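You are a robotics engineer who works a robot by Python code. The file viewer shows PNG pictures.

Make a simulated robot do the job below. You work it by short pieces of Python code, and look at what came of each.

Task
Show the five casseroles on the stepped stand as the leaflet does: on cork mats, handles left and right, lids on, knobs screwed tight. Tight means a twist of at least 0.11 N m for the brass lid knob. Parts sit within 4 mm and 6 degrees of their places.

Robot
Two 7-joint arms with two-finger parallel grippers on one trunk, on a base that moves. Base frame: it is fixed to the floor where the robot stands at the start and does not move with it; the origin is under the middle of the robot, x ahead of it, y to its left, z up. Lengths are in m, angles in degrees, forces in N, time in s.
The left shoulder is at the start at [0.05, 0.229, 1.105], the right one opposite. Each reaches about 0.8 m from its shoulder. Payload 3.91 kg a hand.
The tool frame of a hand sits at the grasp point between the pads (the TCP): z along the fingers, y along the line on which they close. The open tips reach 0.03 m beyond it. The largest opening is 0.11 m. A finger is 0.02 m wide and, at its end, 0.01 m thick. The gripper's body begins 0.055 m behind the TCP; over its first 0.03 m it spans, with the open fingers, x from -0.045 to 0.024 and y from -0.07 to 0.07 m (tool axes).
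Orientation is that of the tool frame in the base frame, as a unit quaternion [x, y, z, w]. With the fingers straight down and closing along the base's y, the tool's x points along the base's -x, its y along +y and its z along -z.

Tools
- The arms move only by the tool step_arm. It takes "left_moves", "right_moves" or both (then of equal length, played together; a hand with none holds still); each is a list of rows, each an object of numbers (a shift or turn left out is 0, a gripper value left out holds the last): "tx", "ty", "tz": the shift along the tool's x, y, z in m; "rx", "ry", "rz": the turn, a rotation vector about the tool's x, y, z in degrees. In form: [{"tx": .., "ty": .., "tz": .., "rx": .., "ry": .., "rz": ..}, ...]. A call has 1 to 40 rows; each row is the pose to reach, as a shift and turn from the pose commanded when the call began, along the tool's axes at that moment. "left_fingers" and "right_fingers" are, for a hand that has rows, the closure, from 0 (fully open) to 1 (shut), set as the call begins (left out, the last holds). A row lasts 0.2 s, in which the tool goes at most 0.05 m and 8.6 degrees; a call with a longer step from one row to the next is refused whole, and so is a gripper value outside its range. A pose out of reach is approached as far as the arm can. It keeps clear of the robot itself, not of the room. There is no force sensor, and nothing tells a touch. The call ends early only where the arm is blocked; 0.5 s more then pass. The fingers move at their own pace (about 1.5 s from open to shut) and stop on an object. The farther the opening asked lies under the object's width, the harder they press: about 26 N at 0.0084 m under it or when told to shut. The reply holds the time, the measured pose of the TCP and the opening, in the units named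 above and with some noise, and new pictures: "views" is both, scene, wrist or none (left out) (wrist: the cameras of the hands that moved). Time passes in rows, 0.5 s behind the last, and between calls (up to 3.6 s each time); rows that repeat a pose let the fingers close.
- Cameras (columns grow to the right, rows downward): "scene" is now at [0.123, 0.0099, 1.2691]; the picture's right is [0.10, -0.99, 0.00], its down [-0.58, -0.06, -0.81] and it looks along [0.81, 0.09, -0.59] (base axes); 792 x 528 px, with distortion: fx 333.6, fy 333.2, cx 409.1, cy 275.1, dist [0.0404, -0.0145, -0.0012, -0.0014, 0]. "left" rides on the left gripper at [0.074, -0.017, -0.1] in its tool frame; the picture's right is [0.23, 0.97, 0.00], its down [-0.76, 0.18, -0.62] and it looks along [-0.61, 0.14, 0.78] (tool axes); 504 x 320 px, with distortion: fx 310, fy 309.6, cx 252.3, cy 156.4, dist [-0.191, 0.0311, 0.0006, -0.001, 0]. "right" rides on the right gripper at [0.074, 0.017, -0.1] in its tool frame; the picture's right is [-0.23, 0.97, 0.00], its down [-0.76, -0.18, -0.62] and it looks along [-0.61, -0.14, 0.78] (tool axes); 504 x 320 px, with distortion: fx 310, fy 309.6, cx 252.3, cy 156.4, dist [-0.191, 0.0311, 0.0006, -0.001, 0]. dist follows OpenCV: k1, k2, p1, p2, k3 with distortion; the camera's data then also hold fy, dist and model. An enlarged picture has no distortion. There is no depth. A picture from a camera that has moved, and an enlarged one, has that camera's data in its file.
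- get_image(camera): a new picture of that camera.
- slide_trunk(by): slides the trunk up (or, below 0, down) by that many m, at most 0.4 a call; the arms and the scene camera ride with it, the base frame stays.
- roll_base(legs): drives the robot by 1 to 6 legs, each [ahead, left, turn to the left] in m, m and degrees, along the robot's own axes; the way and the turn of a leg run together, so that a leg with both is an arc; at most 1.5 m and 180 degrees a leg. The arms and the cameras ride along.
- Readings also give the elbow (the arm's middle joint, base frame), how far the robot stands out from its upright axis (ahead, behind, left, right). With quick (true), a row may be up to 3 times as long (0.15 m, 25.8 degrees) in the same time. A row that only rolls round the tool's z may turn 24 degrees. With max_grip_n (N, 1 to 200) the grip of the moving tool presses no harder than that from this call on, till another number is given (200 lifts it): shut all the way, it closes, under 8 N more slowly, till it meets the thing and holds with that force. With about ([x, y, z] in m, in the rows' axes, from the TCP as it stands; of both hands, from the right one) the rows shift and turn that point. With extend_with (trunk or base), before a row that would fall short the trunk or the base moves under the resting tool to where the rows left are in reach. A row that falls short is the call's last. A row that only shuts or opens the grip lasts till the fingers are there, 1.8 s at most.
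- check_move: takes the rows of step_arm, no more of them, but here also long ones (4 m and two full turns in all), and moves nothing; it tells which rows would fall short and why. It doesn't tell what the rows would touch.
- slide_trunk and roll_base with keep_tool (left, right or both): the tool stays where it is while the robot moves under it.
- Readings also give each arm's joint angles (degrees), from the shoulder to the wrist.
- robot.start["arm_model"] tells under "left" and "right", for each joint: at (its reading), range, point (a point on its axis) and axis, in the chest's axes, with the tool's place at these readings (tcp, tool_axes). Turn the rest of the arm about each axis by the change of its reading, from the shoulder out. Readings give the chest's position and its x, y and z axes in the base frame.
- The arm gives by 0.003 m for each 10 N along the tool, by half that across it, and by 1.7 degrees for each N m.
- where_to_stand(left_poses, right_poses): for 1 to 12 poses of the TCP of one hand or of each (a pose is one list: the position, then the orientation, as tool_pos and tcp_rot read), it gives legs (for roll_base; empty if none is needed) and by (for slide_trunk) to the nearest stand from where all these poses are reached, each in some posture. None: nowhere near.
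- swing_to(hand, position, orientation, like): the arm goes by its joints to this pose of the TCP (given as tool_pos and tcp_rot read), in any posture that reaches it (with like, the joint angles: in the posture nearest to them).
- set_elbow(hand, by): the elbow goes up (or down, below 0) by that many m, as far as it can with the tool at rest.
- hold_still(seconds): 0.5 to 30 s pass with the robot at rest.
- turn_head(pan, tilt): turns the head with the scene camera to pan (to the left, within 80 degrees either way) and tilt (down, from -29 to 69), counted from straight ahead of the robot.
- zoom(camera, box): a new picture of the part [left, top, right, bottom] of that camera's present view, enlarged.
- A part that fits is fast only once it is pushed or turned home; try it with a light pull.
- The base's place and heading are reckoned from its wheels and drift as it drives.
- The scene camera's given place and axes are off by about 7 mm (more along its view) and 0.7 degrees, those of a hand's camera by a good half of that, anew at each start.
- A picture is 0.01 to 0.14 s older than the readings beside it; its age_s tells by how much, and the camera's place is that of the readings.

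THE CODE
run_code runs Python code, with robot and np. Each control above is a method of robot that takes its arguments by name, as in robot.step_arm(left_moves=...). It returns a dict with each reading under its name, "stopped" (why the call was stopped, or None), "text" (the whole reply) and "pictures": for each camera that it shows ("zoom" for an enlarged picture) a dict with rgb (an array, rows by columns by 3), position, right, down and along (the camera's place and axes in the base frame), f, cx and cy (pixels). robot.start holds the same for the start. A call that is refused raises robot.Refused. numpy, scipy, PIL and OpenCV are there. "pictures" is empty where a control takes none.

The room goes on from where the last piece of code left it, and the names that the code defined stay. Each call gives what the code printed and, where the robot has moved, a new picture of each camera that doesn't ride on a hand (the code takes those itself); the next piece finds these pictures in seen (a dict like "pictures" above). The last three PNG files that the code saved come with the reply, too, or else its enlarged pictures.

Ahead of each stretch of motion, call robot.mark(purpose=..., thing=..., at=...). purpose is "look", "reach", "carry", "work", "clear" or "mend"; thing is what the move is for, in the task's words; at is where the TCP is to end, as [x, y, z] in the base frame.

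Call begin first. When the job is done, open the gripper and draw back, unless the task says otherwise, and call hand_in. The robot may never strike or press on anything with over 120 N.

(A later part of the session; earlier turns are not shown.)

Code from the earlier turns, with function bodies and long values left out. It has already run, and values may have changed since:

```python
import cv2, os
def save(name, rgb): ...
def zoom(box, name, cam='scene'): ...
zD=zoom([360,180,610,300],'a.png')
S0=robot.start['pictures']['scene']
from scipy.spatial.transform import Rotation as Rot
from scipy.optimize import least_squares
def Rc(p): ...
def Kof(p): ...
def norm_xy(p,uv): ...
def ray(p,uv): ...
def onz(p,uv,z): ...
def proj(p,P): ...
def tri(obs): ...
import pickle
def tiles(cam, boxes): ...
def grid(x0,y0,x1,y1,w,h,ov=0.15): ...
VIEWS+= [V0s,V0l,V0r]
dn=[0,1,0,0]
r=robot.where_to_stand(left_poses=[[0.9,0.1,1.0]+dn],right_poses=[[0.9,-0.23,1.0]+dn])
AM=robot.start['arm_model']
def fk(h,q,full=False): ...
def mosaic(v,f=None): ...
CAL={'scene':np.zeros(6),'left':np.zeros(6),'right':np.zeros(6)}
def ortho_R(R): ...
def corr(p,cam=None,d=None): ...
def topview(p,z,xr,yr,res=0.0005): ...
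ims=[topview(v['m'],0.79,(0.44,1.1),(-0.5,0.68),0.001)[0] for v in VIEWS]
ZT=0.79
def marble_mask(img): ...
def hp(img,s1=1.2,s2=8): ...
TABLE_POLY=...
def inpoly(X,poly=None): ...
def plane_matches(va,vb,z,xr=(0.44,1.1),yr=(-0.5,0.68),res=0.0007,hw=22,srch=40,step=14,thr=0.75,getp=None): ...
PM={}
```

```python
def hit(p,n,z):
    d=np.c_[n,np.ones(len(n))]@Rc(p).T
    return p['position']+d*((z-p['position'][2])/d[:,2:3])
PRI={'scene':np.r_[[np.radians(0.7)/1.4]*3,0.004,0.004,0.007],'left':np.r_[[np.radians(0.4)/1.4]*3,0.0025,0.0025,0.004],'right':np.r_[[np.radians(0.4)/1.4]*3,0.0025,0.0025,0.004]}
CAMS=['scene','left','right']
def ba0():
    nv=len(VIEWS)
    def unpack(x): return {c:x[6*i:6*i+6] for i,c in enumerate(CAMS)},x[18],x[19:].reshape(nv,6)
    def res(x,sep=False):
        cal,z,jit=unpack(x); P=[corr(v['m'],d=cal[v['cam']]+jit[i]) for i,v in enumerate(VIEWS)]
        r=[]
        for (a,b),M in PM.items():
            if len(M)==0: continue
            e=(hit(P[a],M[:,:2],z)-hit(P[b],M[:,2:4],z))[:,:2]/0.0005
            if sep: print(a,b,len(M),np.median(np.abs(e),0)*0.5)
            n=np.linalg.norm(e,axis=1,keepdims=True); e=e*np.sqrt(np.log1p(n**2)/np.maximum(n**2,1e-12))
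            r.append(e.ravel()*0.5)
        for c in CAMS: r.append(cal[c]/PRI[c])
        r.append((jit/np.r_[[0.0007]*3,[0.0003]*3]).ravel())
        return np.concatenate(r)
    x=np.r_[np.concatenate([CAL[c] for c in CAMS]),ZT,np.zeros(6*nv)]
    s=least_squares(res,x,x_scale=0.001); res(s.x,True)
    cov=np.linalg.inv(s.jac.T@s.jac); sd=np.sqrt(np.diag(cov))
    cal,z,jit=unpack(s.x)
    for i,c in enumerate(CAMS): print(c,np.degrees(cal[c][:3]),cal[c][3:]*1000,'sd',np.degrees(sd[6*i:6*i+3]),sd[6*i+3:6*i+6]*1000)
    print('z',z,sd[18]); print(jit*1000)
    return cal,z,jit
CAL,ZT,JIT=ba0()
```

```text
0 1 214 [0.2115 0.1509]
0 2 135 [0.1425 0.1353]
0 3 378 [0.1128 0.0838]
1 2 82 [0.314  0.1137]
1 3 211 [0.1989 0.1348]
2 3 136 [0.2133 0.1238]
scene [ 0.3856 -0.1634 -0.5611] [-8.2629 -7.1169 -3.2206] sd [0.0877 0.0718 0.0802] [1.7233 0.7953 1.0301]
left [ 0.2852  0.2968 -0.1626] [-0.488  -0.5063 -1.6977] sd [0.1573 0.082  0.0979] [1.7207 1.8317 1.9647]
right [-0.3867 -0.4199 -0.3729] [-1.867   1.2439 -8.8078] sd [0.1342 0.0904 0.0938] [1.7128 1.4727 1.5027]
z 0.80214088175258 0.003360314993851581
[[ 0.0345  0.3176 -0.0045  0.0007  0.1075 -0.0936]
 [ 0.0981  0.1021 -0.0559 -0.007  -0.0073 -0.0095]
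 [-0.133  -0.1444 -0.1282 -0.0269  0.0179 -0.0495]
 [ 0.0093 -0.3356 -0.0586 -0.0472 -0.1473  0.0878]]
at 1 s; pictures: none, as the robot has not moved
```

```python
def tv2uv(v,c,r): return proj(v['m'],[1.1-r*0.001,0.68-c*0.001,0.79])[0]
def tri_tv(d):
    return tri([(corr(VIEWS[i]['m']),tv2uv(VIEWS[i],*cr)) for i,cr in d.items()])
G={}
for n,d in dict(m1={0:(115,554),1:(103,554)},m2={0:(115,418),1:(101,415)},m3={0:(97,316),1:(81,310)},m4={0:(271,291),1:(257,281)},
    Pcream={0:(417,356),1:(417,379)},Pred={0:(607,357),1:(606,371)},Pblue={0:(792,338),2:(754,345)},Pblack={0:(993,339),2:(953,345)},
    Lblack={0:(252,552),1:(241,552)},Lred={0:(423,542),1:(414,541)},Lblue={0:(550,536),1:(543,534),2:(526,531)},Lgreen={0:(668,522),1:(664,519)},Lcream={0:(810,521),1:(809,517),2:(790,515)},
    Sblack={0:(235,536),1:(229,549)},Sred={0:(413,524),1:(408,536)},Sblue={0:(546,518),1:(542,529),2:(513,520)},Sgreen={0:(668,504),1:(667,513)},Scream={0:(816,504),1:(818,511),2:(786,502)},
    k1={0:(944,531),2:(920,528)},k2={0:(1008,501),2:(985,498)},k3={0:(1104,493),2:(1080,490)},k4={0:(1106,429),2:(1083,425)},F1={0:(669,211),1:(670,214)},
    FLt={0:(499,302),1:(496,306)},FLb={0:(508,341),1:(498,327)},FLin={0:(492,156),1:(486,154)},FRt={0:(1025,280),1:(1036,277)}).items():
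    X,e=tri_tv(d); G[n]=X; print(n,X,round(X[2]-ZT,4),e*1000)
```

```text
m1 [0.5353 0.5601 0.8095] 0.0074 [0.1695 0.1695]
m2 [0.6684 0.5617 0.81  ] 0.0078 [0.2123 0.2123]
m3 [0.7688 0.5809 0.81  ] 0.0078 [0.1769 0.1769]
m4 [0.7983 0.4131 0.8085] 0.0064 [0.2946 0.2946]
Pcream [0.68   0.2461 0.8515] 0.0493 [0.4764 0.4764]
Pred [0.694  0.0788 0.8417] 0.0395 [0.6567 0.6567]
Pblue [ 0.7051 -0.0901  0.8477] 0.0455 [0.9587 0.9587]
Pblack [ 0.6995 -0.2682  0.8542] 0.052 [0.0315 0.0315]
Lblack [0.5375 0.4259 0.8112] 0.0091 [0.025 0.025]
Lred [0.5487 0.2597 0.8121] 0.01 [0.0544 0.0544]
Lblue [0.5561 0.1363 0.8121] 0.01 [0.0821 0.179  0.1006]
Lgreen [0.5705 0.0212 0.8132] 0.011 [0.1154 0.1154]
Lcream [ 0.5736 -0.1177  0.8123] 0.0101 [0.424  0.2291 0.3541]
Sblack [0.5358 0.4253 0.8298] 0.0276 [0.3931 0.3931]
Sred [0.5484 0.2595 0.8308] 0.0286 [0.0424 0.0424]
Sblue [0.5559 0.136  0.8301] 0.028 [0.5443 0.6197 0.2066]
Sgreen [0.5709 0.0215 0.8302] 0.028 [0.2021 0.2021]
Scream [ 0.5736 -0.1173  0.8302] 0.0281 [0.7865 0.3264 0.7538]
k1 [ 0.5553 -0.2428  0.8233] 0.0212 [0.2329 0.2329]
k2 [ 0.5851 -0.3046  0.8227] 0.0206 [0.6582 0.6582]
k3 [ 0.5913 -0.3943  0.8257] 0.0236 [0.4701 0.4701]
k4 [ 0.6554 -0.3984  0.8233] 0.0212 [0.6598 0.6598]
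F1 [0.8373 0.0225 0.8377] 0.0356 [0.1375 0.1375]
FLt [0.7581 0.1803 0.8319] 0.0297 [0.835 0.835]
FLb [0.7583 0.1817 0.8041] 0.002 [0.2123 0.2123]
FLin [0.8972 0.1894 0.8312] 0.0291 [0.0315 0.0315]
FRt [ 0.7877 -0.3139  0.8311] 0.029 [0.0377 0.0377]
at 1 s; pictures: none, as the robot has not moved
```

```python
def crop(p,P,half,scale=1):
    uv=proj(p,P)[0]; d=(np.asarray(P)-p['position'])@p['along']; h=half*p['f']/d
    n=260*scale; s=n/(2*h); M=np.array([[s,0,n/2-s*uv[0]],[0,s,n/2-s*uv[1]]])
    q=dict(p); q.pop('mask',None); q['rgb']=cv2.warpAffine(p['rgb'],M,(int(n),int(n)),flags=cv2.INTER_CUBIC); q['f']=p['f']*s; q['cx']=s*p['cx']+M[0,2]; q['cy']=s*p['cy']+M[1,2]
    return q
P0=[corr(v['m']) for v in VIEWS]
rows=[]
rows.append(np.hstack([crop(P0[i],G[n]-[0,0,0.01],0.03,1.5)['rgb'] for i,n in [(0,'k1'),(3,'k1'),(2,'k1')]]))
rows.append(np.hstack([crop(P0[i],G[n]-[0,0,0.005],0.025,1.5)['rgb'] for i,n in [(0,'Sgreen'),(1,'Sblack'),(0,'F1')]]))
save('a.png',np.vstack(rows))
```

```text
at 1 s; pictures: a.png
```

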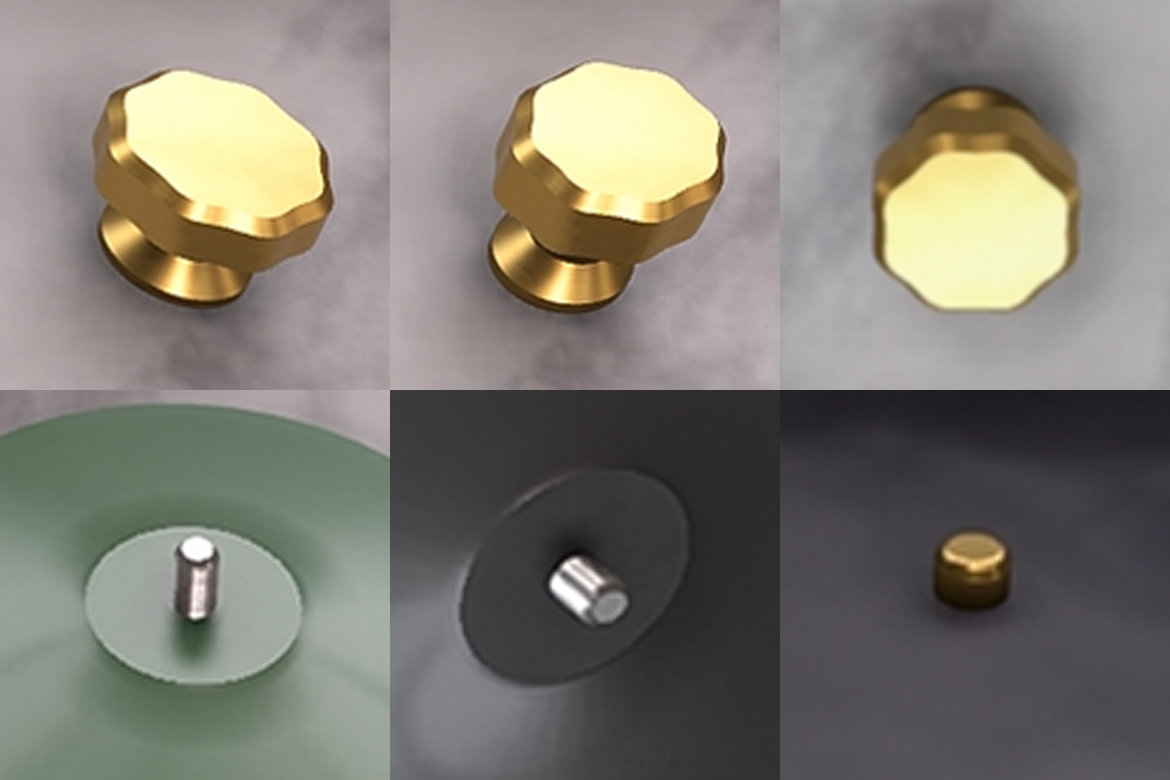

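```python
from scipy.ndimage import map_coordinates, gaussian_filter1d
def pj(p,P):
    q=(np.asarray(P,float).reshape(-1,3)-p['position'])@Rc(p)
    return np.c_[q[:,0]/q[:,2]*p['f']+p['cx'],q[:,1]/q[:,2]*p['f']+p['cy']]
def circ(c,r,a,R=None):
    P=np.c_[r*np.cos(a),r*np.sin(a),0*a]
    if R is not None: P=P@R.T
    return np.asarray(c)+P
def samp(img,uv):
    uv=uv.astype(np.float32)
    return cv2.remap(img,uv[...,0],uv[...,1],cv2.INTER_LINEAR).astype(np.float32)
def isblue(c):  # finger / gripper body colours
    return False
def edges(p,c,r,win,a=None,R=None,ming=4,score=None,near=0.0):
    if a is None: a=np.linspace(0,2*np.pi,120,endpoint=False)
    u=pj(p,circ(c,r,a,R)); t=pj(p,circ(c,r,a+1e-3,R))-u; t/=np.linalg.norm(t,axis=1,keepdims=True)
    n=np.c_[t[:,1],-t[:,0]]; n*=np.sign(((pj(p,circ(c,r*1.01,a,R))-u)*n).sum(1))[:,None]
    w=max(2.5,win*p['f']/((np.asarray(c)-p['position'])@p['along']))
    s=np.arange(-w-3,w+3.01,0.5)
    prof=np.mean([samp(p['rgb'],u[:,None]+s[None,:,None]*n[:,None]+k*t[:,None]) for k in(-1.5,0,1.5)],0)
    if score is None: g=np.linalg.norm(gaussian_filter1d(prof,1.6,axis=1,order=1),axis=2)*2
    else: g=gaussian_filter1d(score(prof),1.6,axis=1,order=1)*2
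    g2=g*np.exp(-near*(s/w)**2); g2[:,:6]=0; g2[:,-6:]=0
    k=np.clip(g2.argmax(1),1,len(s)-2); i=np.arange(len(a))
    y0,y1,y2=g[i,k-1],g[i,k],g[i,k+1]; dk=np.clip((y0-y2)/(2*(y0-2*y1+y2)-1e-9),-1,1)
    e=u+(s[k]+dk*0.5)[:,None]*n
    H,W=p['rgb'].shape[:2]
    ok=(y1>ming)&(y1>=y0)&(y1>=y2)&(u[:,0]>w+4)&(u[:,1]>w+4)&(u[:,0]<W-w-5)&(u[:,1]<H-w-5)
    if 'mask' in p:
        for sg in(-1,1):
            q=np.clip(np.round(u+sg*(w+3)*n).astype(int),0,[W-1,H-1]); ok&=p['mask'][q[:,1],q[:,0]]
    return e[ok]
def circ_res(p,e,c,r,R=None):
    # distance of the edge pixels to the projected circle, in metres at the circle's range
    d=np.c_[(e[:,0]-p['cx'])/p['f'],(e[:,1]-p['cy'])/p['f'],np.ones(len(e))]@Rc(p).T
    o=p['position']-np.asarray(c)
    if R is not None: d=d@R; o=o@R
    X=o+d*(-o[2]/d[:,2:3]); rr=np.linalg.norm(X[:,:2],axis=1)
    dn_=d/np.linalg.norm(d,axis=1,keepdims=True); rad=np.c_[X[:,:2]/rr[:,None],0*rr]; tan=np.c_[-rad[:,1],rad[:,0],0*rr]
    nn=np.cross(tan,dn_); nn/=np.linalg.norm(nn,axis=1,keepdims=True)
    return (rr-r)*np.abs((nn*rad).sum(1))
def fit_circle(ps,c,r,wins=(0.003,0.0015,0.0008),fixz=False,fixr=False,R=None,arcs=None,show=False,fs=0.00015,**kw):
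    c=np.array(c,float)
    for win in wins:
        E=[edges(p,c,r,win,a=(arcs[i] if arcs else None),R=R,**kw) for i,p in enumerate(ps)]
        x0=np.r_[c,r]; free=np.array([1,1,not fixz,not fixr],bool)
        def f(y):
            x=x0.copy(); x[free]=y
            return np.concatenate([circ_res(p,e,x[:3],x[3],R) for p,e in zip(ps,E) if len(e)])
        s=least_squares(f,x0[free],loss='cauchy',f_scale=max(fs,win/8),x_scale=0.001); x0[free]=s.x; c,r=x0[:3],x0[3]
    info=[(len(e),int((np.abs(circ_res(p,e,c,r,R))<0.0003).sum())) if len(e) else (0,0) for p,e in zip(ps,E)]
    if show:
        ims=[]
        for p,e in zip(ps,E):
            q=crop(p,c,r*1.35+0.002,show if show is not True else 1); im=q['rgb'].copy(); s_=q['f']/p['f']
            cv2.polylines(im,[np.round(pj(q,circ(c,r,np.linspace(0,6.283,100),R))*16).astype(np.int32)],True,(0,255,0),1,cv2.LINE_AA,4)
            for u in e: cv2.circle(im,tuple(np.round(((u-[p['cx'],p['cy']])*s_+[q['cx'],q['cy']])*16).astype(int).tolist()),14,(255,0,0),-1,cv2.LINE_AA,4)
            ims.append(im)
        return c,r,info,np.hstack(ims)
    return c,r,info
def sheet(ims,name,ncol=2):
    w=max(i.shape[1] for i in ims); h=max(i.shape[0] for i in ims)
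    ims=[np.pad(i,((0,h-i.shape[0]),(0,w-i.shape[1]),(0,0))) for i in ims]
    while len(ims)%ncol: ims.append(ims[0]*0)
    save(name,np.vstack([np.hstack(ims[i:i+ncol]) for i in range(0,len(ims),ncol)]))
OBJ={}; ims=[]
for n,vs,r in [('m1',[0,1],.04),('m2',[0,1],.04),('m3',[0,1],.04),('m4',[0,1],.04),('Pcream',[0,1],.053),('Pred',[0,1],.041),('Pblue',[0,2],.049),('Pblack',[0,2],.057),('Lblack',[0,1],.058),('Lred',[0,1],.042),('Lblue',[0,1],.049),('Lgreen',[0,1],.045),('Lcream',[0,1],.053)]:
    c,r,info,im=fit_circle([P0[i] for i in vs],G[n],r,show=True); OBJ[n]=(c,r); print(n,c,round(c[2]-ZT,4),round(r,4),info); ims.append(im)
sheet(ims[:8],'a.png',2); sheet(ims[8:],'b.png',2)
```

```text
m1 [0.5344 0.5598 0.8101] 0.008 0.0397 [(120, 72), (120, 108)]
m2 [0.6679 0.5613 0.8103] 0.0082 0.0398 [(120, 86), (119, 108)]
m3 [0.7681 0.5812 0.8103] 0.0082 0.0397 [(120, 113), (71, 57)]
m4 [0.7968 0.4124 0.8101] 0.008 0.0398 [(117, 100), (98, 67)]
Pcream [0.6784 0.2458 0.8529] 0.0508 0.0518 [(109, 56), (111, 58)]
Pred [0.6938 0.0793 0.8412] 0.0391 0.0418 [(119, 100), (118, 102)]
Pblue [ 0.7047 -0.0896  0.8497] 0.0475 0.0481 [(104, 92), (100, 74)]
Pblack [ 0.6984 -0.2687  0.8546] 0.0524 0.0561 [(116, 58), (82, 45)]
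Lblack [0.5358 0.4256 0.813 ] 0.0108 0.0582 [(119, 116), (118, 81)]
Lred [0.5488 0.2604 0.8127] 0.0106 0.0423 [(120, 120), (120, 119)]
Lblue [0.556  0.1362 0.8127] 0.0106 0.0502 [(120, 120), (104, 99)]
Lgreen [0.5716 0.0216 0.8127] 0.0105 0.0462 [(119, 118), (110, 104)]
Lcream [ 0.5735 -0.1171  0.8128] 0.0106 0.0542 [(120, 120), (94, 94)]
at 1 s; pictures: a.png, b.png
```

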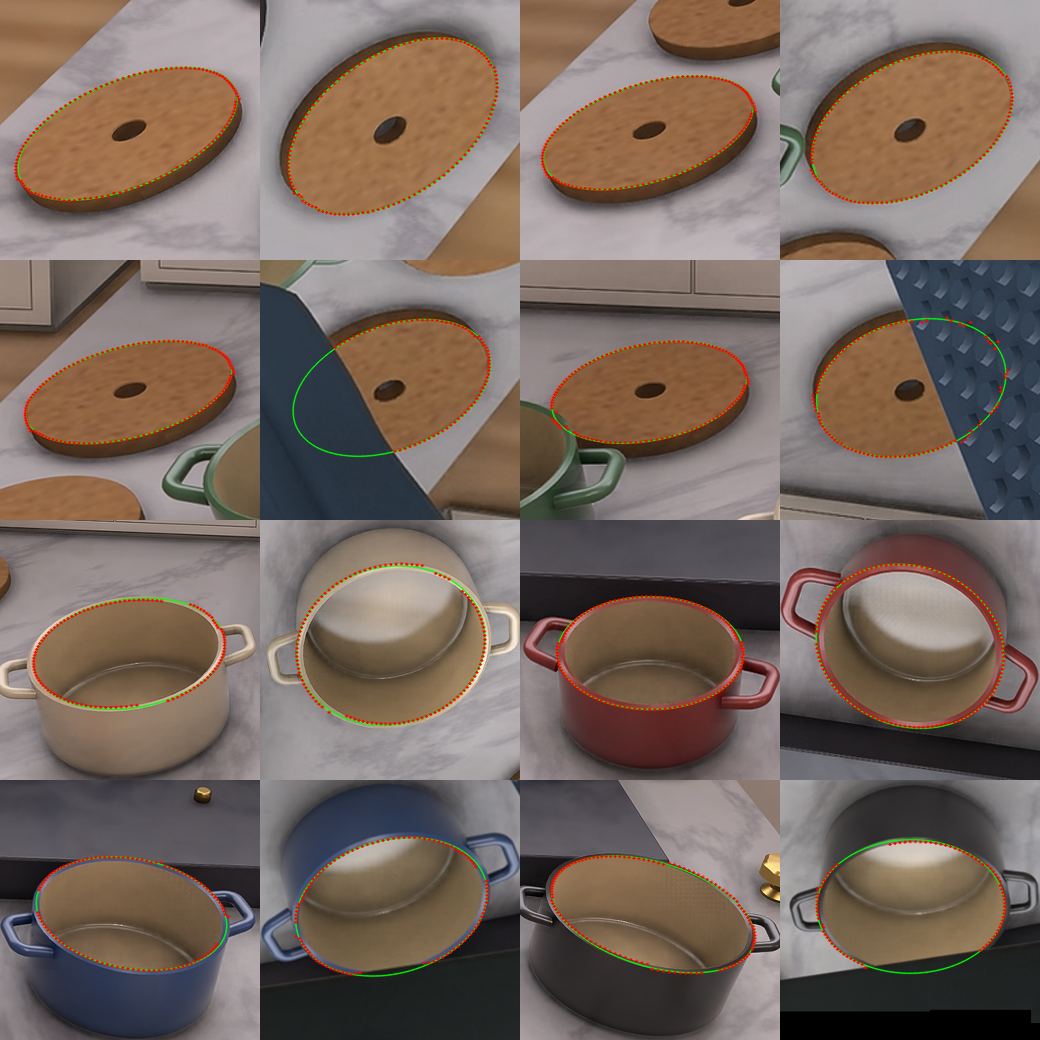

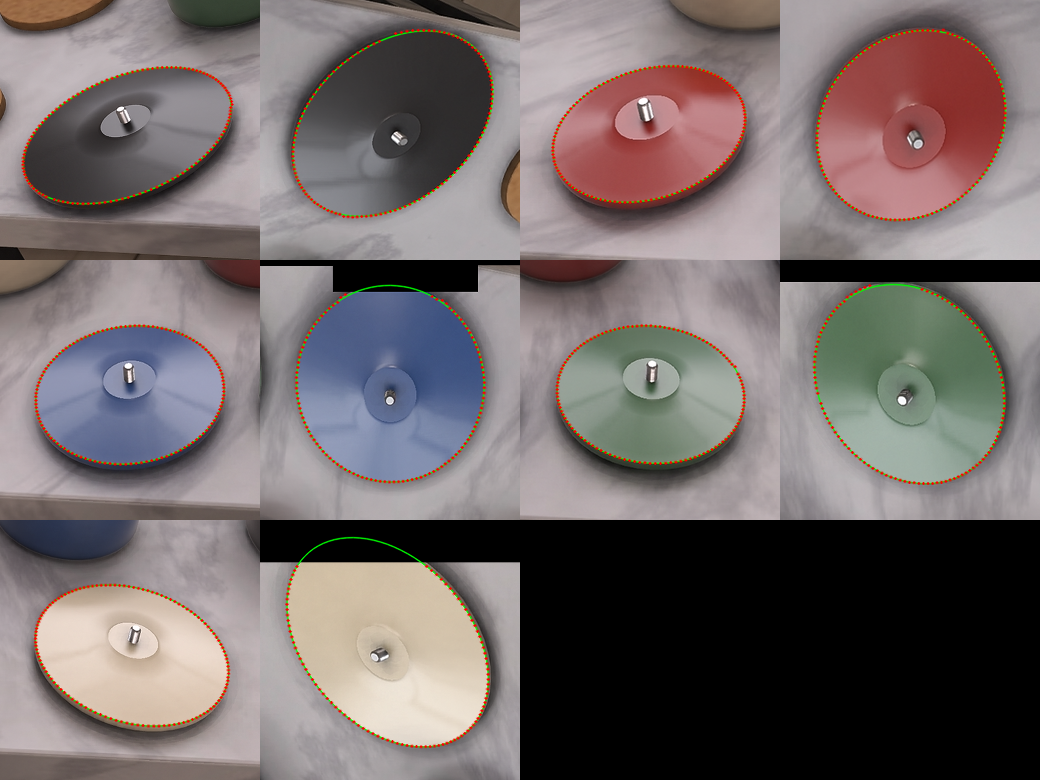

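```python
cD=corr(zD,'scene')
def vert_h(p,uv,base):
    d=ray(p,uv)[0]; o=p['position']; t=((base[:2]-o[:2])@d[:2])/(d[:2]@d[:2]); return o+t*d
print('FLin',onz(cD,(55,262),0.832),'FRin',onz(cD,(654,281),0.832))
print(vert_h(cD,(51,198),onz(cD,(55,262),0.832)),vert_h(cD,(672,217),onz(cD,(654,281),0.832)))
zb=vert_h(cD,(51,198),onz(cD,(55,262),0.832))[2]
print('back corners',onz(cD,[(51,198),(672,217),(71,130),(621,146)],zb))
print('front corners',onz(cD,[(30,354),(713,378)],0.832))
print('pegs B',onz(cD,[(159,157),(351,163),(546,169)],zb+0.006)); print('pegs F',onz(cD,[(250,306),(469,313)],0.838))
print('m5',onz(cD,(693,271),0.810))
print('table corners',onz(P0[0],[tv2uv(VIEWS[0],59,632),tv2uv(VIEWS[0],1135,584),tv2uv(VIEWS[0],1102,10)],ZT))
cS=corr(S0,'scene')
print('leaflet base',onz(cS,[(214,243),(368,249)],ZT))
for uv,b in [((212,131),(214,243)),((370,136),(368,249))]:
    print(' top if upright',vert_h(cS,uv,onz(cS,b,ZT)))
save('a.png',topview(P0[0],zb,(0.85,1.12),(-0.45,0.3),0.0007)[0])
zz=zoom([330,100,620,290],'b.png')
```

```text
FLin [0.8955 0.1892 0.832 ] FRin [ 0.9255 -0.3063  0.832 ]
[0.8954 0.1896 0.8913] [ 0.9261 -0.3047  0.8902]
back corners [[ 0.8954  0.1896  0.8913]
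 [ 0.9239 -0.3038  0.8913]
 [ 1.0354  0.1984  0.8913]
 [ 1.0625 -0.2969  0.8913]]
front corners [[ 0.7582  0.1815  0.832 ]
 [ 0.7881 -0.3121  0.832 ]]
pegs B [[ 0.9728  0.1102  0.8973]
 [ 0.9813 -0.0535  0.8973]
 [ 0.99   -0.2171  0.8973]]
pegs F [[ 0.8356  0.023   0.838 ]
 [ 0.8462 -0.1459  0.838 ]]
m5 [ 0.9874 -0.3611  0.81  ]
table corners [[ 0.4635  0.6227  0.8021]
 [ 0.5248 -0.4471  0.8021]
 [ 1.108  -0.413   0.8021]]
leaflet base [[0.8733 0.6443 0.8021]
 [0.8964 0.2168 0.8021]]
 top if upright [0.9204 0.5771 1.0848]
 top if upright [0.9016 0.1933 1.094 ]
at 1 s; pictures: a.png, b.png
```

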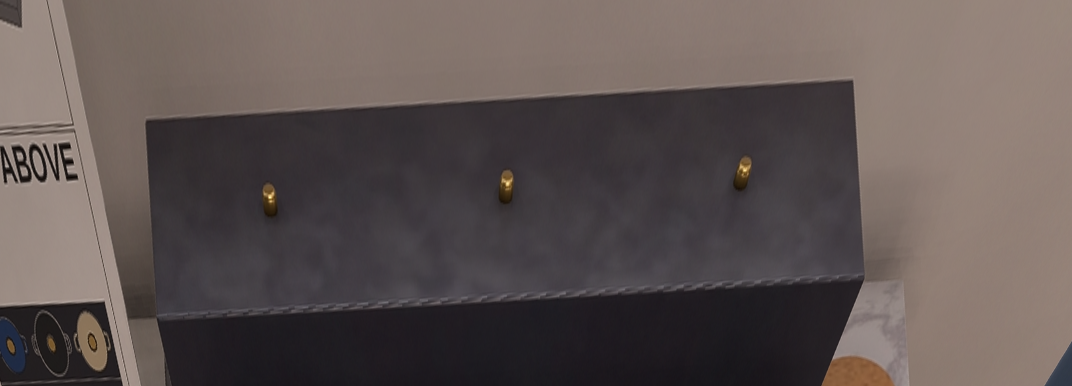

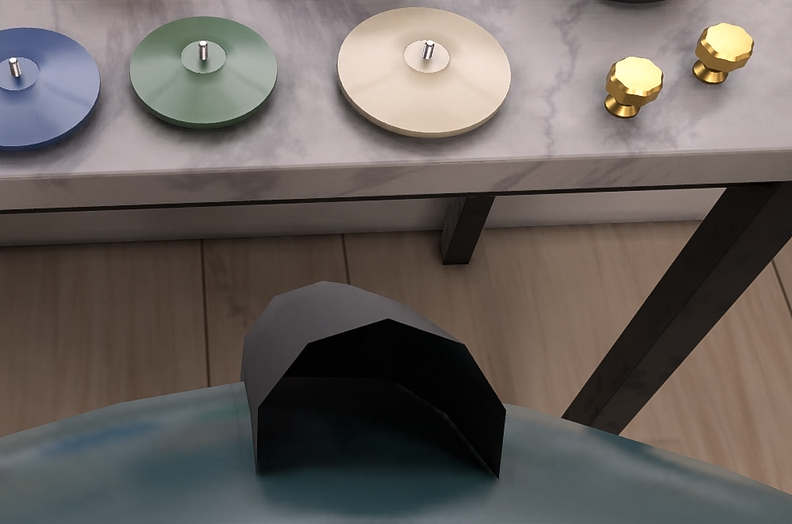

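```python
c,r,info,im=fit_circle([P0[0],P0[3]],onz(P0[0],tv2uv(VIEWS[0],211,350),0.8452),0.045,fixz=True,show=True); OBJ['Pgreen']=(c,r); print(c,r,info)
def Rz(a): return Rot.from_euler('z',a,degrees=True).as_matrix()
RD=np.diag([-1.,1,-1])
def Rdown(yaw,tilt=0): return Rz(yaw)@RD@Rot.from_euler('y',tilt,degrees=True).as_matrix()
def quat(R): return Rot.from_matrix(R).as_quat().tolist()
PT=dict(m1=[.5344,.5598,.833],m2=[.6679,.5613,.833],m3=[.7681,.5812,.833],m4=[.7968,.4124,.833],m5=[.9874,-.3611,.833],
 B1=[.9725,.110,.923],B2=[.981,-.0535,.923],B3=[.990,-.217,.923],F1=[.8365,.023,.863],F2=[.846,-.146,.863])
def up(n,dz): return list(np.add(PT[n],[0,0,dz]))
A=[PT[n]+quat(Rdown(y)) for n,y in [('m1',120),('m2',120),('m3',120),('m4',120),('B1',60),('B2',60),('F1',60),('F2',60)]]
print(robot.where_to_stand(left_poses=A)['text'])
B=[PT['m5']+quat(Rdown(-87)),PT['B3']+quat(Rdown(-87)),up('B1',.11)+quat(Rdown(-60)),up('B3',.11)+quat(Rdown(-87))]
print(robot.where_to_stand(right_poses=B)['text'])
B2=[[.536,.426,.85]+quat(Rdown(0)),[.574,-.117,.85]+quat(Rdown(-30)),[.555,-.243,.84]+quat(Rdown(-60)),[.68,.40,.84]+quat(Rdown(0)),[.572,.022,.85]+quat(Rdown(0))]
print(robot.where_to_stand(right_poses=B+B2)['text'])
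print(robot.where_to_stand(right_poses=B[1:]+B2)['text'])
print(robot.where_to_stand(right_poses=B+B2[1:3])['text'])
print({k:v for k,v in robot.start.items() if k not in('pictures','text','arm_model')})
```

```text
[0.6879 0.4369 0.8452] 0.04579238989694617 [(113, 105), (117, 68)]
legs: [[0.3, 0.225, 0.0], [0.0, 0.0, -90.0]]
by: 0.0
legs: [[0.3, -0.15, 0.0], [0.0, 0.0, 90.0]]
by: 0.0
legs: None
by: None
legs: None
by: None
legs: None
by: None
{'stopped': None, 't': 0.0, 'left_tool_pos': [0.5012, 0.1303, 1.1865], 'left_tcp_rot': [0.0, 1.0, 0.0, 0.0], 'left_gripper_width': 0.1101, 'left_joint angles': [118.0, 21.4, -84.7, 65.3, -71.4, 114.3, -130.8], 'left_elbow': [0.3122, 0.3244, 1.2444], 'right_tool_pos': [0.3639, -0.1996, 1.1669], 'right_tcp_rot': [0.0, 1.0, 0.0, -0.001], 'right_gripper_width': 0.1099, 'right_joint angles': [119.1, 46.6, -77.9, 104.9, -59.6, 115.2, -112.6], 'right_elbow': [0.2465, -0.4408, 1.2173], 'trunk travel left (down, up)': [-0.325, 0.178], 'robot x, y, heading': [-0.0038, 0.0026, 0.2], 'stands out': [0.549, 0.295, 0.389, 0.507], 'chest position': [0.0009, 0.0005, 1.106], 'chest axes': [[1.0, 0.0, 0.0], [0.0, 1.0, 0.0], [0.0, 0.0, 1.0]], 'head pan, tilt': [6.0, 35.8]}
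at 1 s; pictures: scene
```

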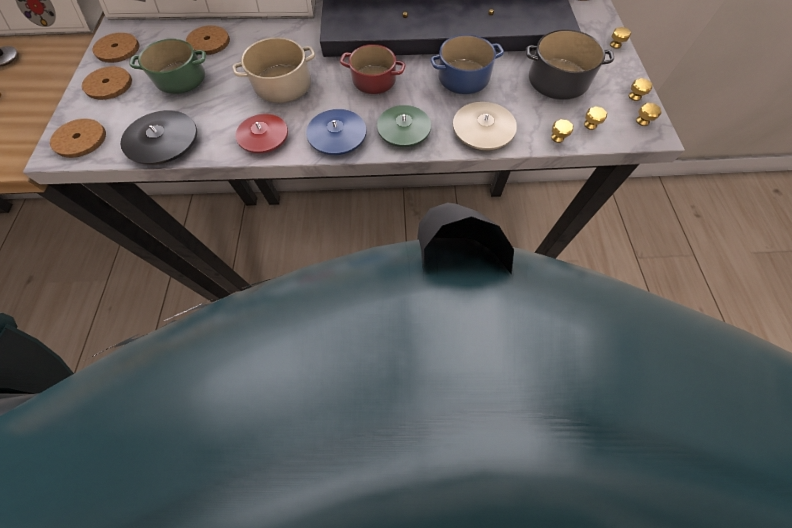

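```python
ST=dict(r)  if False else None
ST=robot.start
def pose(h,st=None):
    st=st or ST
    return np.array(st[h+'_tool_pos']),Rot.from_quat(st[h+'_tcp_rot']).as_matrix()
def row(P0_,R0_,P,R):
    t=R0_.T@(np.asarray(P)-P0_); w=Rot.from_matrix(R0_.T@R).as_rotvec(degrees=True)
    return dict(tx=float(t[0]),ty=float(t[1]),tz=float(t[2]),rx=float(w[0]),ry=float(w[1]),rz=float(w[2]))
def chk(h,stand,poses,verbose=True):
    x,y,hd,zc=stand; P0_,R0_=pose(h)
    cp=np.array(ST['chest position']); Rc_=np.array(ST['chest axes']).T
    rows=[]
    for P,R in poses:
        Pb=Rz(-hd)@(np.asarray(P)-[x,y,zc]); rows.append(row(P0_,R0_,cp+Rc_@Pb,Rc_@Rz(-hd)@R))
    r=robot.check_move(**{h+'_moves':rows})
    return r
sB=(0.30,0.05,35,1.24)
for n,P,yw in [('m5',PT['m5'],-87),('B3',PT['B3'],-87),('B1k',up('B1',.11),-60),('Lblack',[.536,.426,.85],0),('Lcream',[.574,-.117,.85],-30),('k1',[.555,-.243,.84],-90),('Pg',[.68,.40,.84],0),('Lgreen',[.572,.022,.85],0)]:
    r=chk('right',sB,[(P,Rdown(yw))]); print(n,r['text'])
print(r)
```

```text
m5 right hand would fall short: row 1 (row 1: the arm is stretched; short by 0.003 m and 1.0 degrees; the last pose is in reach with the trunk moved by -0.05 m; with extend_with the robot looks for a place from which the rows are in reach)
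B3 every row is in reach
B1k every row is in reach
Lblack every row is in reach
Lcream right hand would fall short: row 1 (row 1: joint 4 at its end (1 is at the shoulder); short by 0.302 m and 37.0 degrees; another posture of the arm reaches the last pose; with extend_with the robot looks for a place from which the rows are in reach)
k1 right hand would fall short: row 1 (row 1: joint 4 at its end (1 is at the shoulder); short by 0.387 m and 81.0 degrees; another posture of the arm reaches the last pose; with extend_with the robot looks for a place from which the rows are in reach)
Pg every row is in reach
Lgreen right hand would fall short: row 1 (row 1: joint 4 at its end (1 is at the shoulder); short by 0.188 m and 14.0 degrees; another posture of the arm reaches the last pose; with extend_with the robot looks for a place from which the rows are in reach)
{'stopped': None, 'text': 'right hand would fall short: row 1 (row 1: joint 4 at its end (1 is at the shoulder); short by 0.188 m and 14.0 degrees; another posture of the arm reaches the last pose; with extend_with the robot looks for a place from which the rows are in reach)', 'right hand would fall short': 'row 1 (row 1: joint 4 at its end (1 is at the shoulder); short by 0.188 m and 14.0 degrees; another posture of the arm reaches the last pose; with extend_with the robot looks for a place from which the rows are in reach)', 'pictures': {}}
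at 1 s; pictures: scene
```

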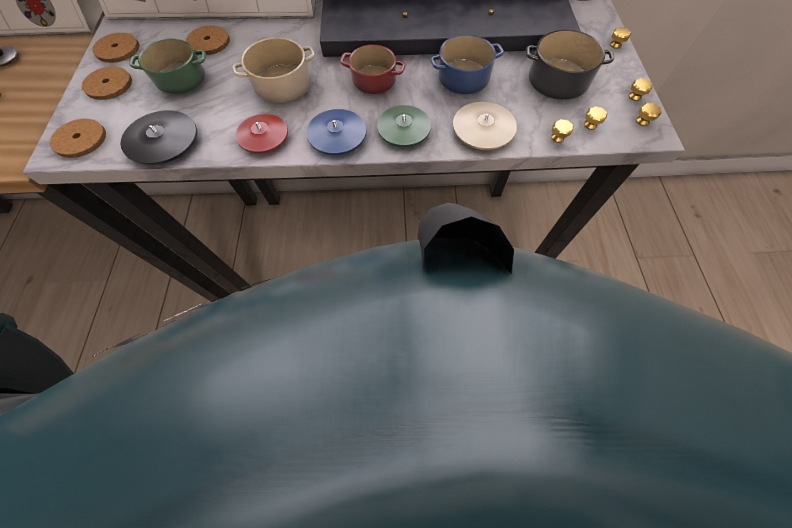

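```python
def t1(h,s,via,n,P,yw,lift=0.07):
    r=chk(h,s,via+[(np.add(P,[0,0,lift]),Rdown(yw)),(P,Rdown(yw))]); print(n,yw,r['text'][:230])
for sB in [(0.30,0.05,30,1.28),(0.30,0.08,25,1.28)]:
    print(sB)
    via=[([0.85,-0.1,1.1],Rdown(-30)),([0.8,-0.1,0.98],Rdown(-50))]
    for n,P,yw in [('B3',PT['B3'],-87),('B3k',up('B3',.08),-87),('B1k',up('B1',.08),-60),('Lblack',[.536,.426,.85],0),('Lblue',[.556,.136,.85],0),('Lcream',[.574,-.117,.85],-60),('Lgreen',[.572,.022,.85],0),('k1',[.555,-.243,.84],-120),('k2',[.585,-.305,.84],-120),('k3',[.59,-.394,.84],-120),('Pg',[.68,.39,.84],0)]:
        t1('right',sB,via,n,P,yw)
for sA in [(0.30,0.10,-35,1.2)]:
    print(sA)
    via=[([0.8,0.2,1.1],Rdown(30)),([0.8,0.2,0.98],Rdown(60))]
    for n,yw in [('m1',130),('m2',120),('m3',110),('m4',100),('B1',70),('B2',60),('F1',60),('F2',50)]:
        t1('left',sA,via,n,PT[n],yw)
```

```text
(0.3, 0.05, 30, 1.28)
B3 -87 every row is in reach
B3k -87 every row is in reach
B1k -60 every row is in reach
Lblack 0 right hand would fall short: row 3, 4 (row 3: the arm would meet the robot's body; short by 0.014 m and 1.0 degrees; no clear posture reaches the last pose from here; it does with the base 0.071 m ahead and 0.071 to the left; it d
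Lblue 0 every row is in reach
Lcream -60 right hand would fall short: row 3 (row 3: joint 4 at its end (1 is at the shoulder); short by 0.045 m and 2.0 degrees; another posture of the arm reaches the last pose; with extend_with the robot looks for a place from which the 
Lgreen 0 every row is in reach
k1 -120 every row is in reach
k2 -120 every row is in reach
k3 -120 every row is in reach
Pg 0 right hand would fall short: row 4 (row 4: the arm would meet the robot's body; short by 0.016 m and 0.0 degrees; the last pose is in reach with the trunk moved by -0.05 m; with extend_with the robot looks for a place from which t
(0.3, 0.08, 25, 1.28)
B3 -87 every row is in reach
B3k -87 every row is in reach
B1k -60 every row is in reach
Lblack 0 right hand would fall short: row 3, 4 (row 3: joint 2 at its end (1 is at the shoulder); short by 0.011 m and 1.0 degrees; no clear posture reaches the last pose from here; it does with the base 0.071 m ahead and 0.071 to the left
Lblue 0 every row is in reach
Lcream -60 right hand would fall short: row 3 (row 3: joint 4 at its end (1 is at the shoulder); short by 0.023 m and 1.0 degrees; another posture of the arm reaches the last pose; with extend_with the robot looks for a place from which the 
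Lgreen 0 every row is in reach
k1 -120 every row is in reach
k2 -120 every row is in reach
k3 -120 every row is in reach
Pg 0 right hand would fall short: row 4 (row 4: the arm would meet the robot's body; short by 0.004 m and 0.0 degrees; the last pose is in reach with the trunk moved by -0.15 m; with extend_with the robot looks for a place from which t
(0.3, 0.1, -35, 1.2)
m1 130 every row is in reach
m2 120 every row is in reach
m3 110 every row is in reach
m4 100 every row is in reach
B1 70 every row is in reach
B2 60 every row is in reach
F1 60 every row is in reach
F2 50 every row is in reach
at 1 s; pictures: scene
```

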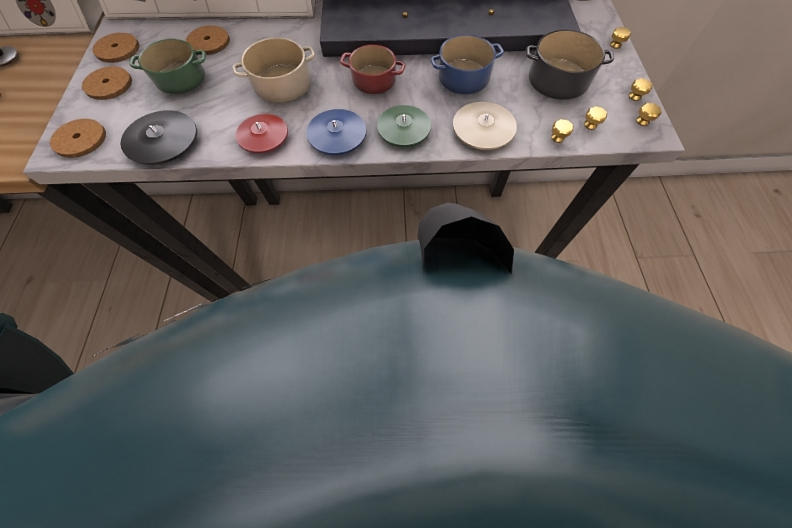

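```python
def pin(x,y,hd,reach=0.775):
    L=[];R_=[]
    for s,lst in((1,L),(-1,R_)):
        for ang in (s*90,0,s*120):
            d=Rz(ang)@[1,0,0]; P=np.array([0.05,s*0.229,1.106])+reach*d
            Rr=Rz(ang)@np.array([[0,0,1],[0,1,0],[-1,0,0.]])
            lst.append(list(np.array([x,y,0])+Rz(hd)@P)+quat(Rz(hd)@Rr))
    return robot.where_to_stand(left_poses=L,right_poses=R_)['text'].replace('\n',' ')
for s in [(0.15,0.075,-30),(0.3,0.075,-30),(0.3,0.15,-30),(0.3,0.075,-45),(0.3,0.15,-45),(0.3,0.075,0),(0.3,0.15,0),(0.3,0.075,15),(0.3,0.15,15),(0.3,0.075,30),(0.3,0.15,30),(0.3,0.225,0),(0.375,0,0),(0.375,0,30)]:
    print(s,pin(*s))
```

```text
(0.15, 0.075, -30) legs: None by: None
(0.3, 0.075, -30) legs: None by: None
(0.3, 0.15, -30) legs: None by: None
(0.3, 0.075, -45) legs: None by: None
(0.3, 0.15, -45) legs: None by: None
(0.3, 0.075, 0) legs: None by: None
(0.3, 0.15, 0) legs: None by: None
(0.3, 0.075, 15) legs: None by: None
(0.3, 0.15, 15) legs: None by: None
(0.3, 0.075, 30) legs: None by: None
(0.3, 0.15, 30) legs: None by: None
(0.3, 0.225, 0) legs: None by: None
(0.375, 0, 0) legs: None by: None
(0.375, 0, 30) legs: None by: None
at 1 s; pictures: scene
```

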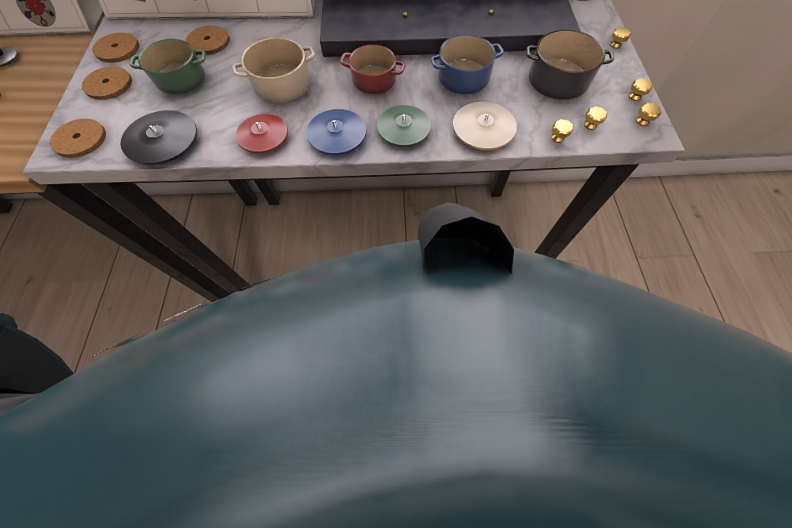

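```python
for rc in (0.76,0.74,0.72,0.70): print(rc,pin(0.15,0.075,-30,rc))
def pin2(x,y,hd,reach=0.57):
    L=[];R_=[]
    for s,lst in((1,L),(-1,R_)):
        for ang in (s*90,0):
            d=Rz(ang)@[1,0,0]; P=np.array([0.05,s*0.229,0.95])+reach*d
            lst.append(list(np.array([x,y,0])+Rz(hd)@P)+quat(Rz(hd)@Rdown(ang+s*60)))
    return robot.where_to_stand(left_poses=L,right_poses=R_)['text'].replace('\n',' ')
for rc in (0.59,0.57,0.55): print(rc,pin2(0.15,0.075,-30,rc))
```

```text
0.76 legs: [[0.15, 0.075, 0.0], [0.0, 0.0, -30.0]] by: 0.0
0.74 legs: [[0.15, 0.075, 0.0], [0.0, 0.0, -30.0]] by: 0.0
0.72 legs: [[0.15, 0.075, 0.0], [0.0, 0.0, -30.0]] by: 0.0
0.7 legs: [[0.15, 0.075, 0.0], [0.0, 0.0, -30.0]] by: 0.0
0.59 legs: None by: None
0.57 legs: [[0.15, 0.075, 0.0], [0.0, 0.0, -30.0]] by: 0.0
0.55 legs: [[0.225, 0.0, 0.0], [0.0, 0.0, -15.0]] by: 0.0
at 1 s; pictures: scene
```

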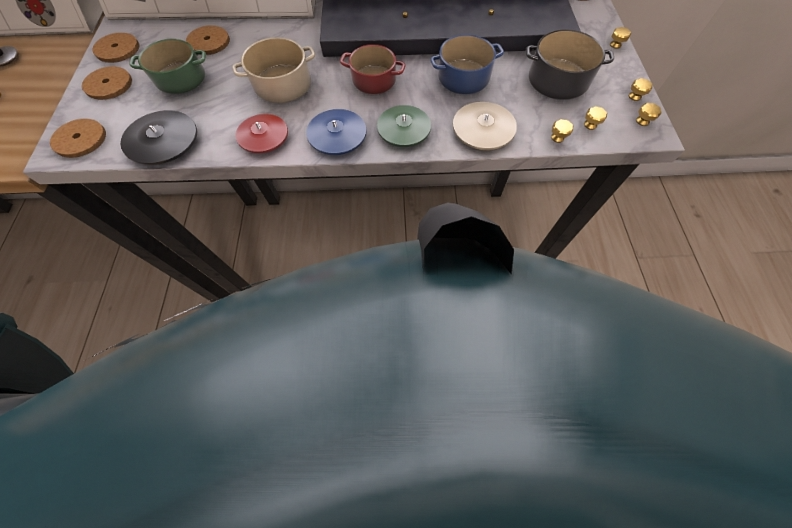

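```python
for s in [(0.3,0.075,-30),(0.3,0.15,-30),(0.3,0.075,-45),(0.3,0.15,-45),(0.3,0.075,0),(0.3,0.15,0),(0.3,0.075,15),(0.3,0.15,15),(0.3,0.075,30),(0.3,0.15,30),(0.3,0.225,0),(0.375,0,0),(0.375,0,30),(0.375,0,-30),(0.375,0.075,15),(0.375,0.075,45)]:
    print(s,pin(*s,0.76))
```

```text
(0.3, 0.075, -30) legs: [[0.3, 0.075, 0.0], [0.0, 0.0, -30.0]] by: -0.1
(0.3, 0.15, -30) legs: None by: None
(0.3, 0.075, -45) legs: None by: None
(0.3, 0.15, -45) legs: None by: None
(0.3, 0.075, 0) legs: [[0.3, 0.075, 0.0]] by: 0.0
(0.3, 0.15, 0) legs: [[0.3, 0.15, 0.0]] by: 0.0
(0.3, 0.075, 15) legs: [[0.3, 0.075, 0.0], [0.0, 0.0, 15.0]] by: 0.0
(0.3, 0.15, 15) legs: [[0.3, 0.15, 0.0], [0.0, 0.0, 15.0]] by: 0.0
(0.3, 0.075, 30) legs: [[0.3, 0.075, 0.0], [0.0, 0.0, 30.0]] by: -0.1
(0.3, 0.15, 30) legs: [[0.3, 0.15, 0.0], [0.0, 0.0, 30.0]] by: -0.1
(0.3, 0.225, 0) legs: [[0.3, 0.225, 0.0]] by: 0.0
(0.375, 0, 0) legs: None by: None
(0.375, 0, 30) legs: None by: None
(0.375, 0, -30) legs: None by: None
(0.375, 0.075, 15) legs: None by: None
(0.375, 0.075, 45) legs: None by: None
at 1 s; pictures: scene
```

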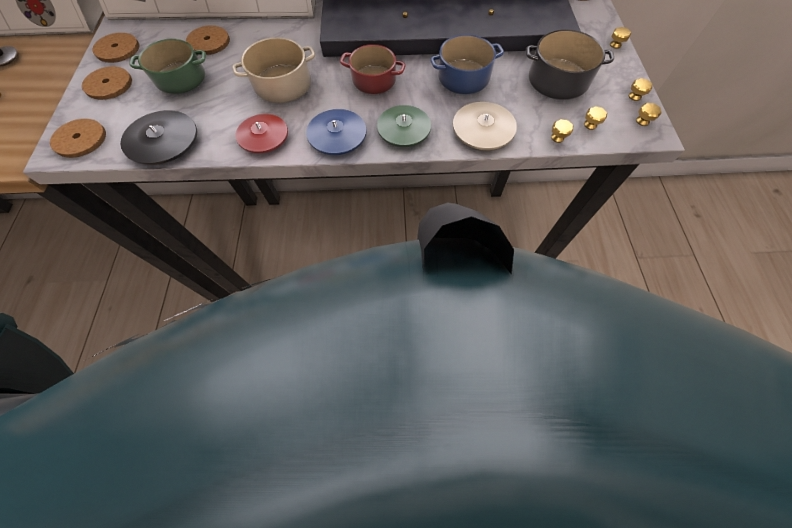

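```python
print(pin(0.3,0,-30,0.76))
zl={k:S0[k] for k in('position','right','down','along')}; zl.update(f=1352.4,cx=861.5,cy=603.5); zl=corr(zl,'scene')
uv=np.array([(83,482),(693,496),(705,41),(77,26)],float)
def lf(x):
    o=np.array([x[0],x[1],ZT+0.004]); e=Rz(x[2])@[0,-1,0]; u=Rz(x[2])@[np.sin(x[3]),0,np.cos(x[3])]
    return np.array([o,o+e*x[4],o+e*x[4]+u*x[5],o+u*x[5]])
s=least_squares(lambda x:(pj(zl,lf(x))-uv).ravel(),[0.87,0.64,3,0.1,0.43,0.3]); print(s.x,np.degrees(s.x[3]),s.fun); print(lf(s.x))
print('support',onz(zl,[(728,385),(693,504)],ZT))
```

```text
legs: [[0.3, 0.0, 0.0], [0.0, 0.0, -30.0]] by: -0.1
[0.861  0.635  3.9156 0.5482 0.4204 0.301 ] 31.41127031564632 [-0.3394 -1.763   1.4284  1.7707 -1.4089 -2.0341  0.3456  2.0319]
[[0.861  0.635  0.8061]
 [0.8898 0.2156 0.8061]
 [1.0463 0.2263 1.063 ]
 [1.0176 0.6457 1.063 ]]
support [[1.0673 0.2276 0.8021]
 [0.8882 0.2165 0.8021]]
at 1 s; pictures: scene
```

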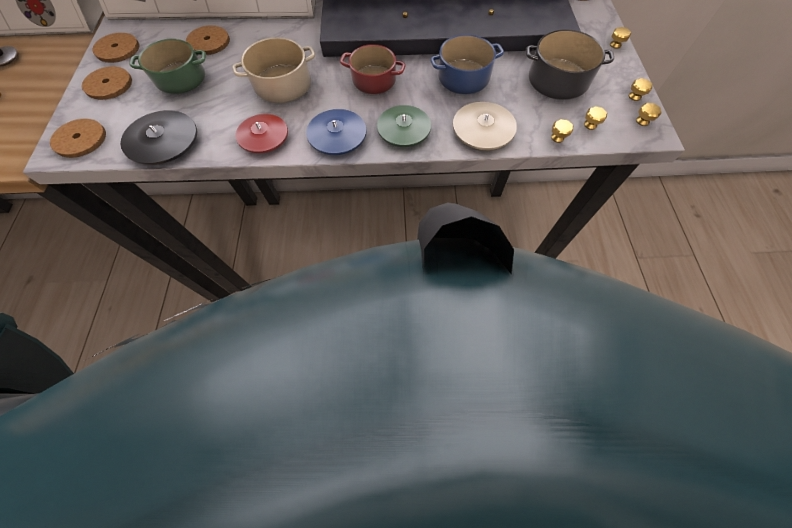

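```python
def tool_view(p,h,st):
    P,R=pose(h,st); q=dict(p); q['position']=R.T@(p['position']-P)
    for k in('right','down','along'): q[k]=R.T@p[k]
    return q
ims=[]
for i,h in((1,'left'),(2,'right')):
    q=tool_view(P0[i],h,robot.start); print(h,q['position'],q['right'],q['down'],q['along'])
    q0=tool_view(VIEWS[i]['m'],h,robot.start); print(' nominal',q0['position'],q0['right'],q0['down'],q0['along'])
    for s in(-1,1):
        zz=robot.zoom(camera=h,box=[int(x) for x in np.r_[proj(tool_view(VIEWS[i]['full'],h,robot.start),[0,s*0.058,0.02])[0]-[50,32],proj(tool_view(VIEWS[i]['full'],h,robot.start),[0,s*0.058,0.02])[0]+[50,32]]])['pictures']['zoom']
        c=tool_view(corr(zz,h),h,robot.start); im=zz['rgb'].copy()
        for y in (0.055,0.065):
            cv2.polylines(im,[np.round(pj(c,[[-.01,s*y,0],[-.01,s*y,.03],[.01,s*y,.03],[.01,s*y,0]])*16).astype(np.int32)],False,(255,255,0),1,cv2.LINE_AA,4)
        ims.append(im)
sheet(ims,'a.png',2)
```

```text
left [ 0.075  -0.0162 -0.0996] [ 0.2327  0.9725 -0.0015] [-0.7628  0.1816 -0.6206] [-0.6033  0.1455  0.7841]
 nominal [ 0.0737 -0.0154 -0.0986] [0.2274 0.9738 0.0008] [-0.7605  0.1781 -0.6245] [-0.6082  0.1414  0.781 ]
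right [ 0.0786  0.0148 -0.1063] [-0.2267  0.9739  0.0074] [-0.7577 -0.1716 -0.6297] [-0.612  -0.1484  0.7768]
 nominal [ 0.0738  0.0156 -0.0987] [-0.2272  0.9738 -0.0024] [-0.7604 -0.1789 -0.6245] [-0.6085 -0.14    0.7811]
at 1 s; pictures: a.png
```

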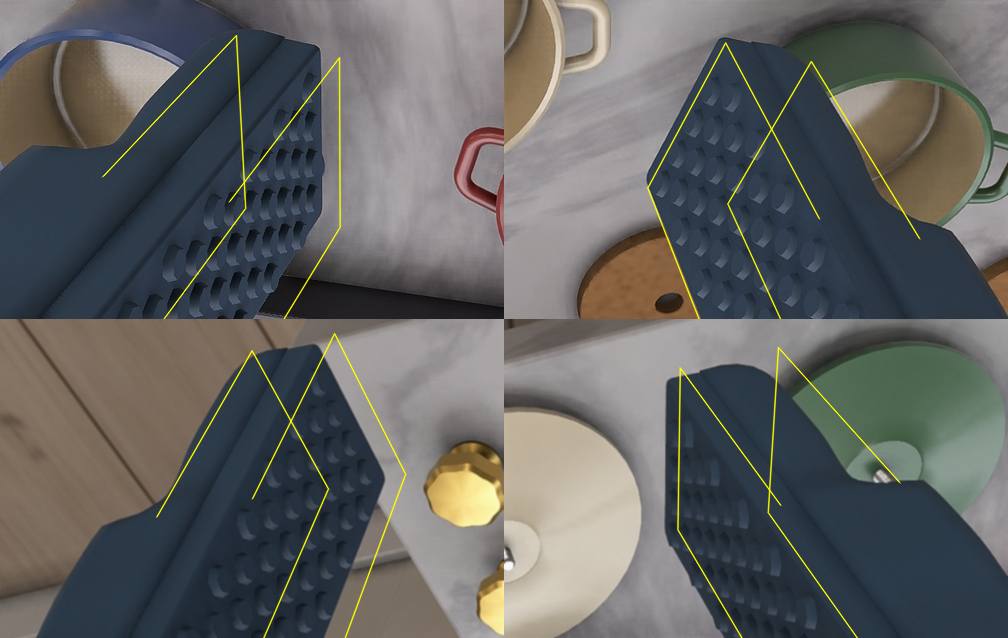

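```python
FING0=ims
def finger_zooms(h,half=(50,32)):
    out=[]; full=robot.get_image(camera=h)['pictures'][h]; w=ST[h+'_gripper_width']/2
    for s in(-1,1):
        u=proj(tool_view(full,h,ST),[0,s*(w+0.003),0.02])[0]
        zz=robot.zoom(camera=h,box=[int(x) for x in np.r_[u-half,u+half]])['pictures']['zoom']; zz['cam']=h; out.append(zz)
    return dict(z=out,st=ST,h=h)
FZ=[finger_zooms('left'),finger_zooms('right')]
for v in VIEWS: v['ep']=0; v['st']=robot.start
pickle.dump([{k:x for k,x in v.items() if k not in('st',)} for v in VIEWS],open('views0.pkl','wb'))
LOG=[]
def upd(r):
    global ST
    ST={k:v for k,v in r.items() if k!='pictures'}; LOG.append(ST); return r
robot.mark(purpose='reach', thing='cork mats', at=[0.80,-0.14,1.32])
upd(robot.turn_head(pan=30,tilt=48))
upd(robot.slide_trunk(by=0.134))
r=upd(robot.roll_base(legs=[[0.288,0.077,-30]]))
print(r['text']); print({k:v for k,v in r['pictures']['scene'].items() if k!='rgb'})
for n in 'abc': 
    if os.path.exists(n+'.png'): os.remove(n+'.png')
save('a.png',robot.get_image(camera='left')['pictures']['left']['rgb'])
```

```text
t: 11.3
left_tool_pos: [0.7704, -0.0946, 1.3194]
left_tcp_rot: [0.224, 0.975, 0.0, 0.001]
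left_gripper_width: 0.1101
left_joint angles: [118.1, 21.3, -84.7, 65.2, -71.3, 114.3, -130.8]
left_elbow: [0.6808, 0.1633, 1.3777]
right_tool_pos: [0.5021, -0.3321, 1.3002]
right_tcp_rot: [0.224, 0.975, 0.0, 0.0]
right_gripper_width: 0.1099
right_joint angles: [119.2, 46.6, -77.9, 104.8, -59.5, 115.2, -112.6]
right_elbow: [0.2919, -0.4944, 1.3553]
trunk travel left (down, up): [-0.458, 0.045]
robot x, y, heading: [0.2584, 0.011, -25.8]
stands out: [0.55, 0.295, 0.389, 0.507]
chest position: [0.2612, 0.0073, 1.2373]
chest axes: [[0.8993, -0.4373, 0.0], [0.4373, 0.8993, 0.0], [0.0, 0.0, 1.0]]
head pan, tilt: [29.9, 48.0]
stopped in leg 1: the robot was blocked (the scanner: something stands in the base's way); the commanded pose is now the measured one
{'position': array([0.372 , 0.001 , 1.3835]), 'right': array([ 0.07  , -0.9975,  0.    ]), 'down': array([-0.7409, -0.052 , -0.6695]), 'along': array([ 0.6679,  0.0469, -0.7428]), 'f': 333.6, 'cx': 409.1, 'cy': 275.1, 'fy': 333.2, 'dist': array([ 0.0404, -0.0145, -0.0012, -0.0014,  0.    ]), 'model': 'radial', 'age_s': 0.105}
at 11 s; pictures: scene, a.png
```

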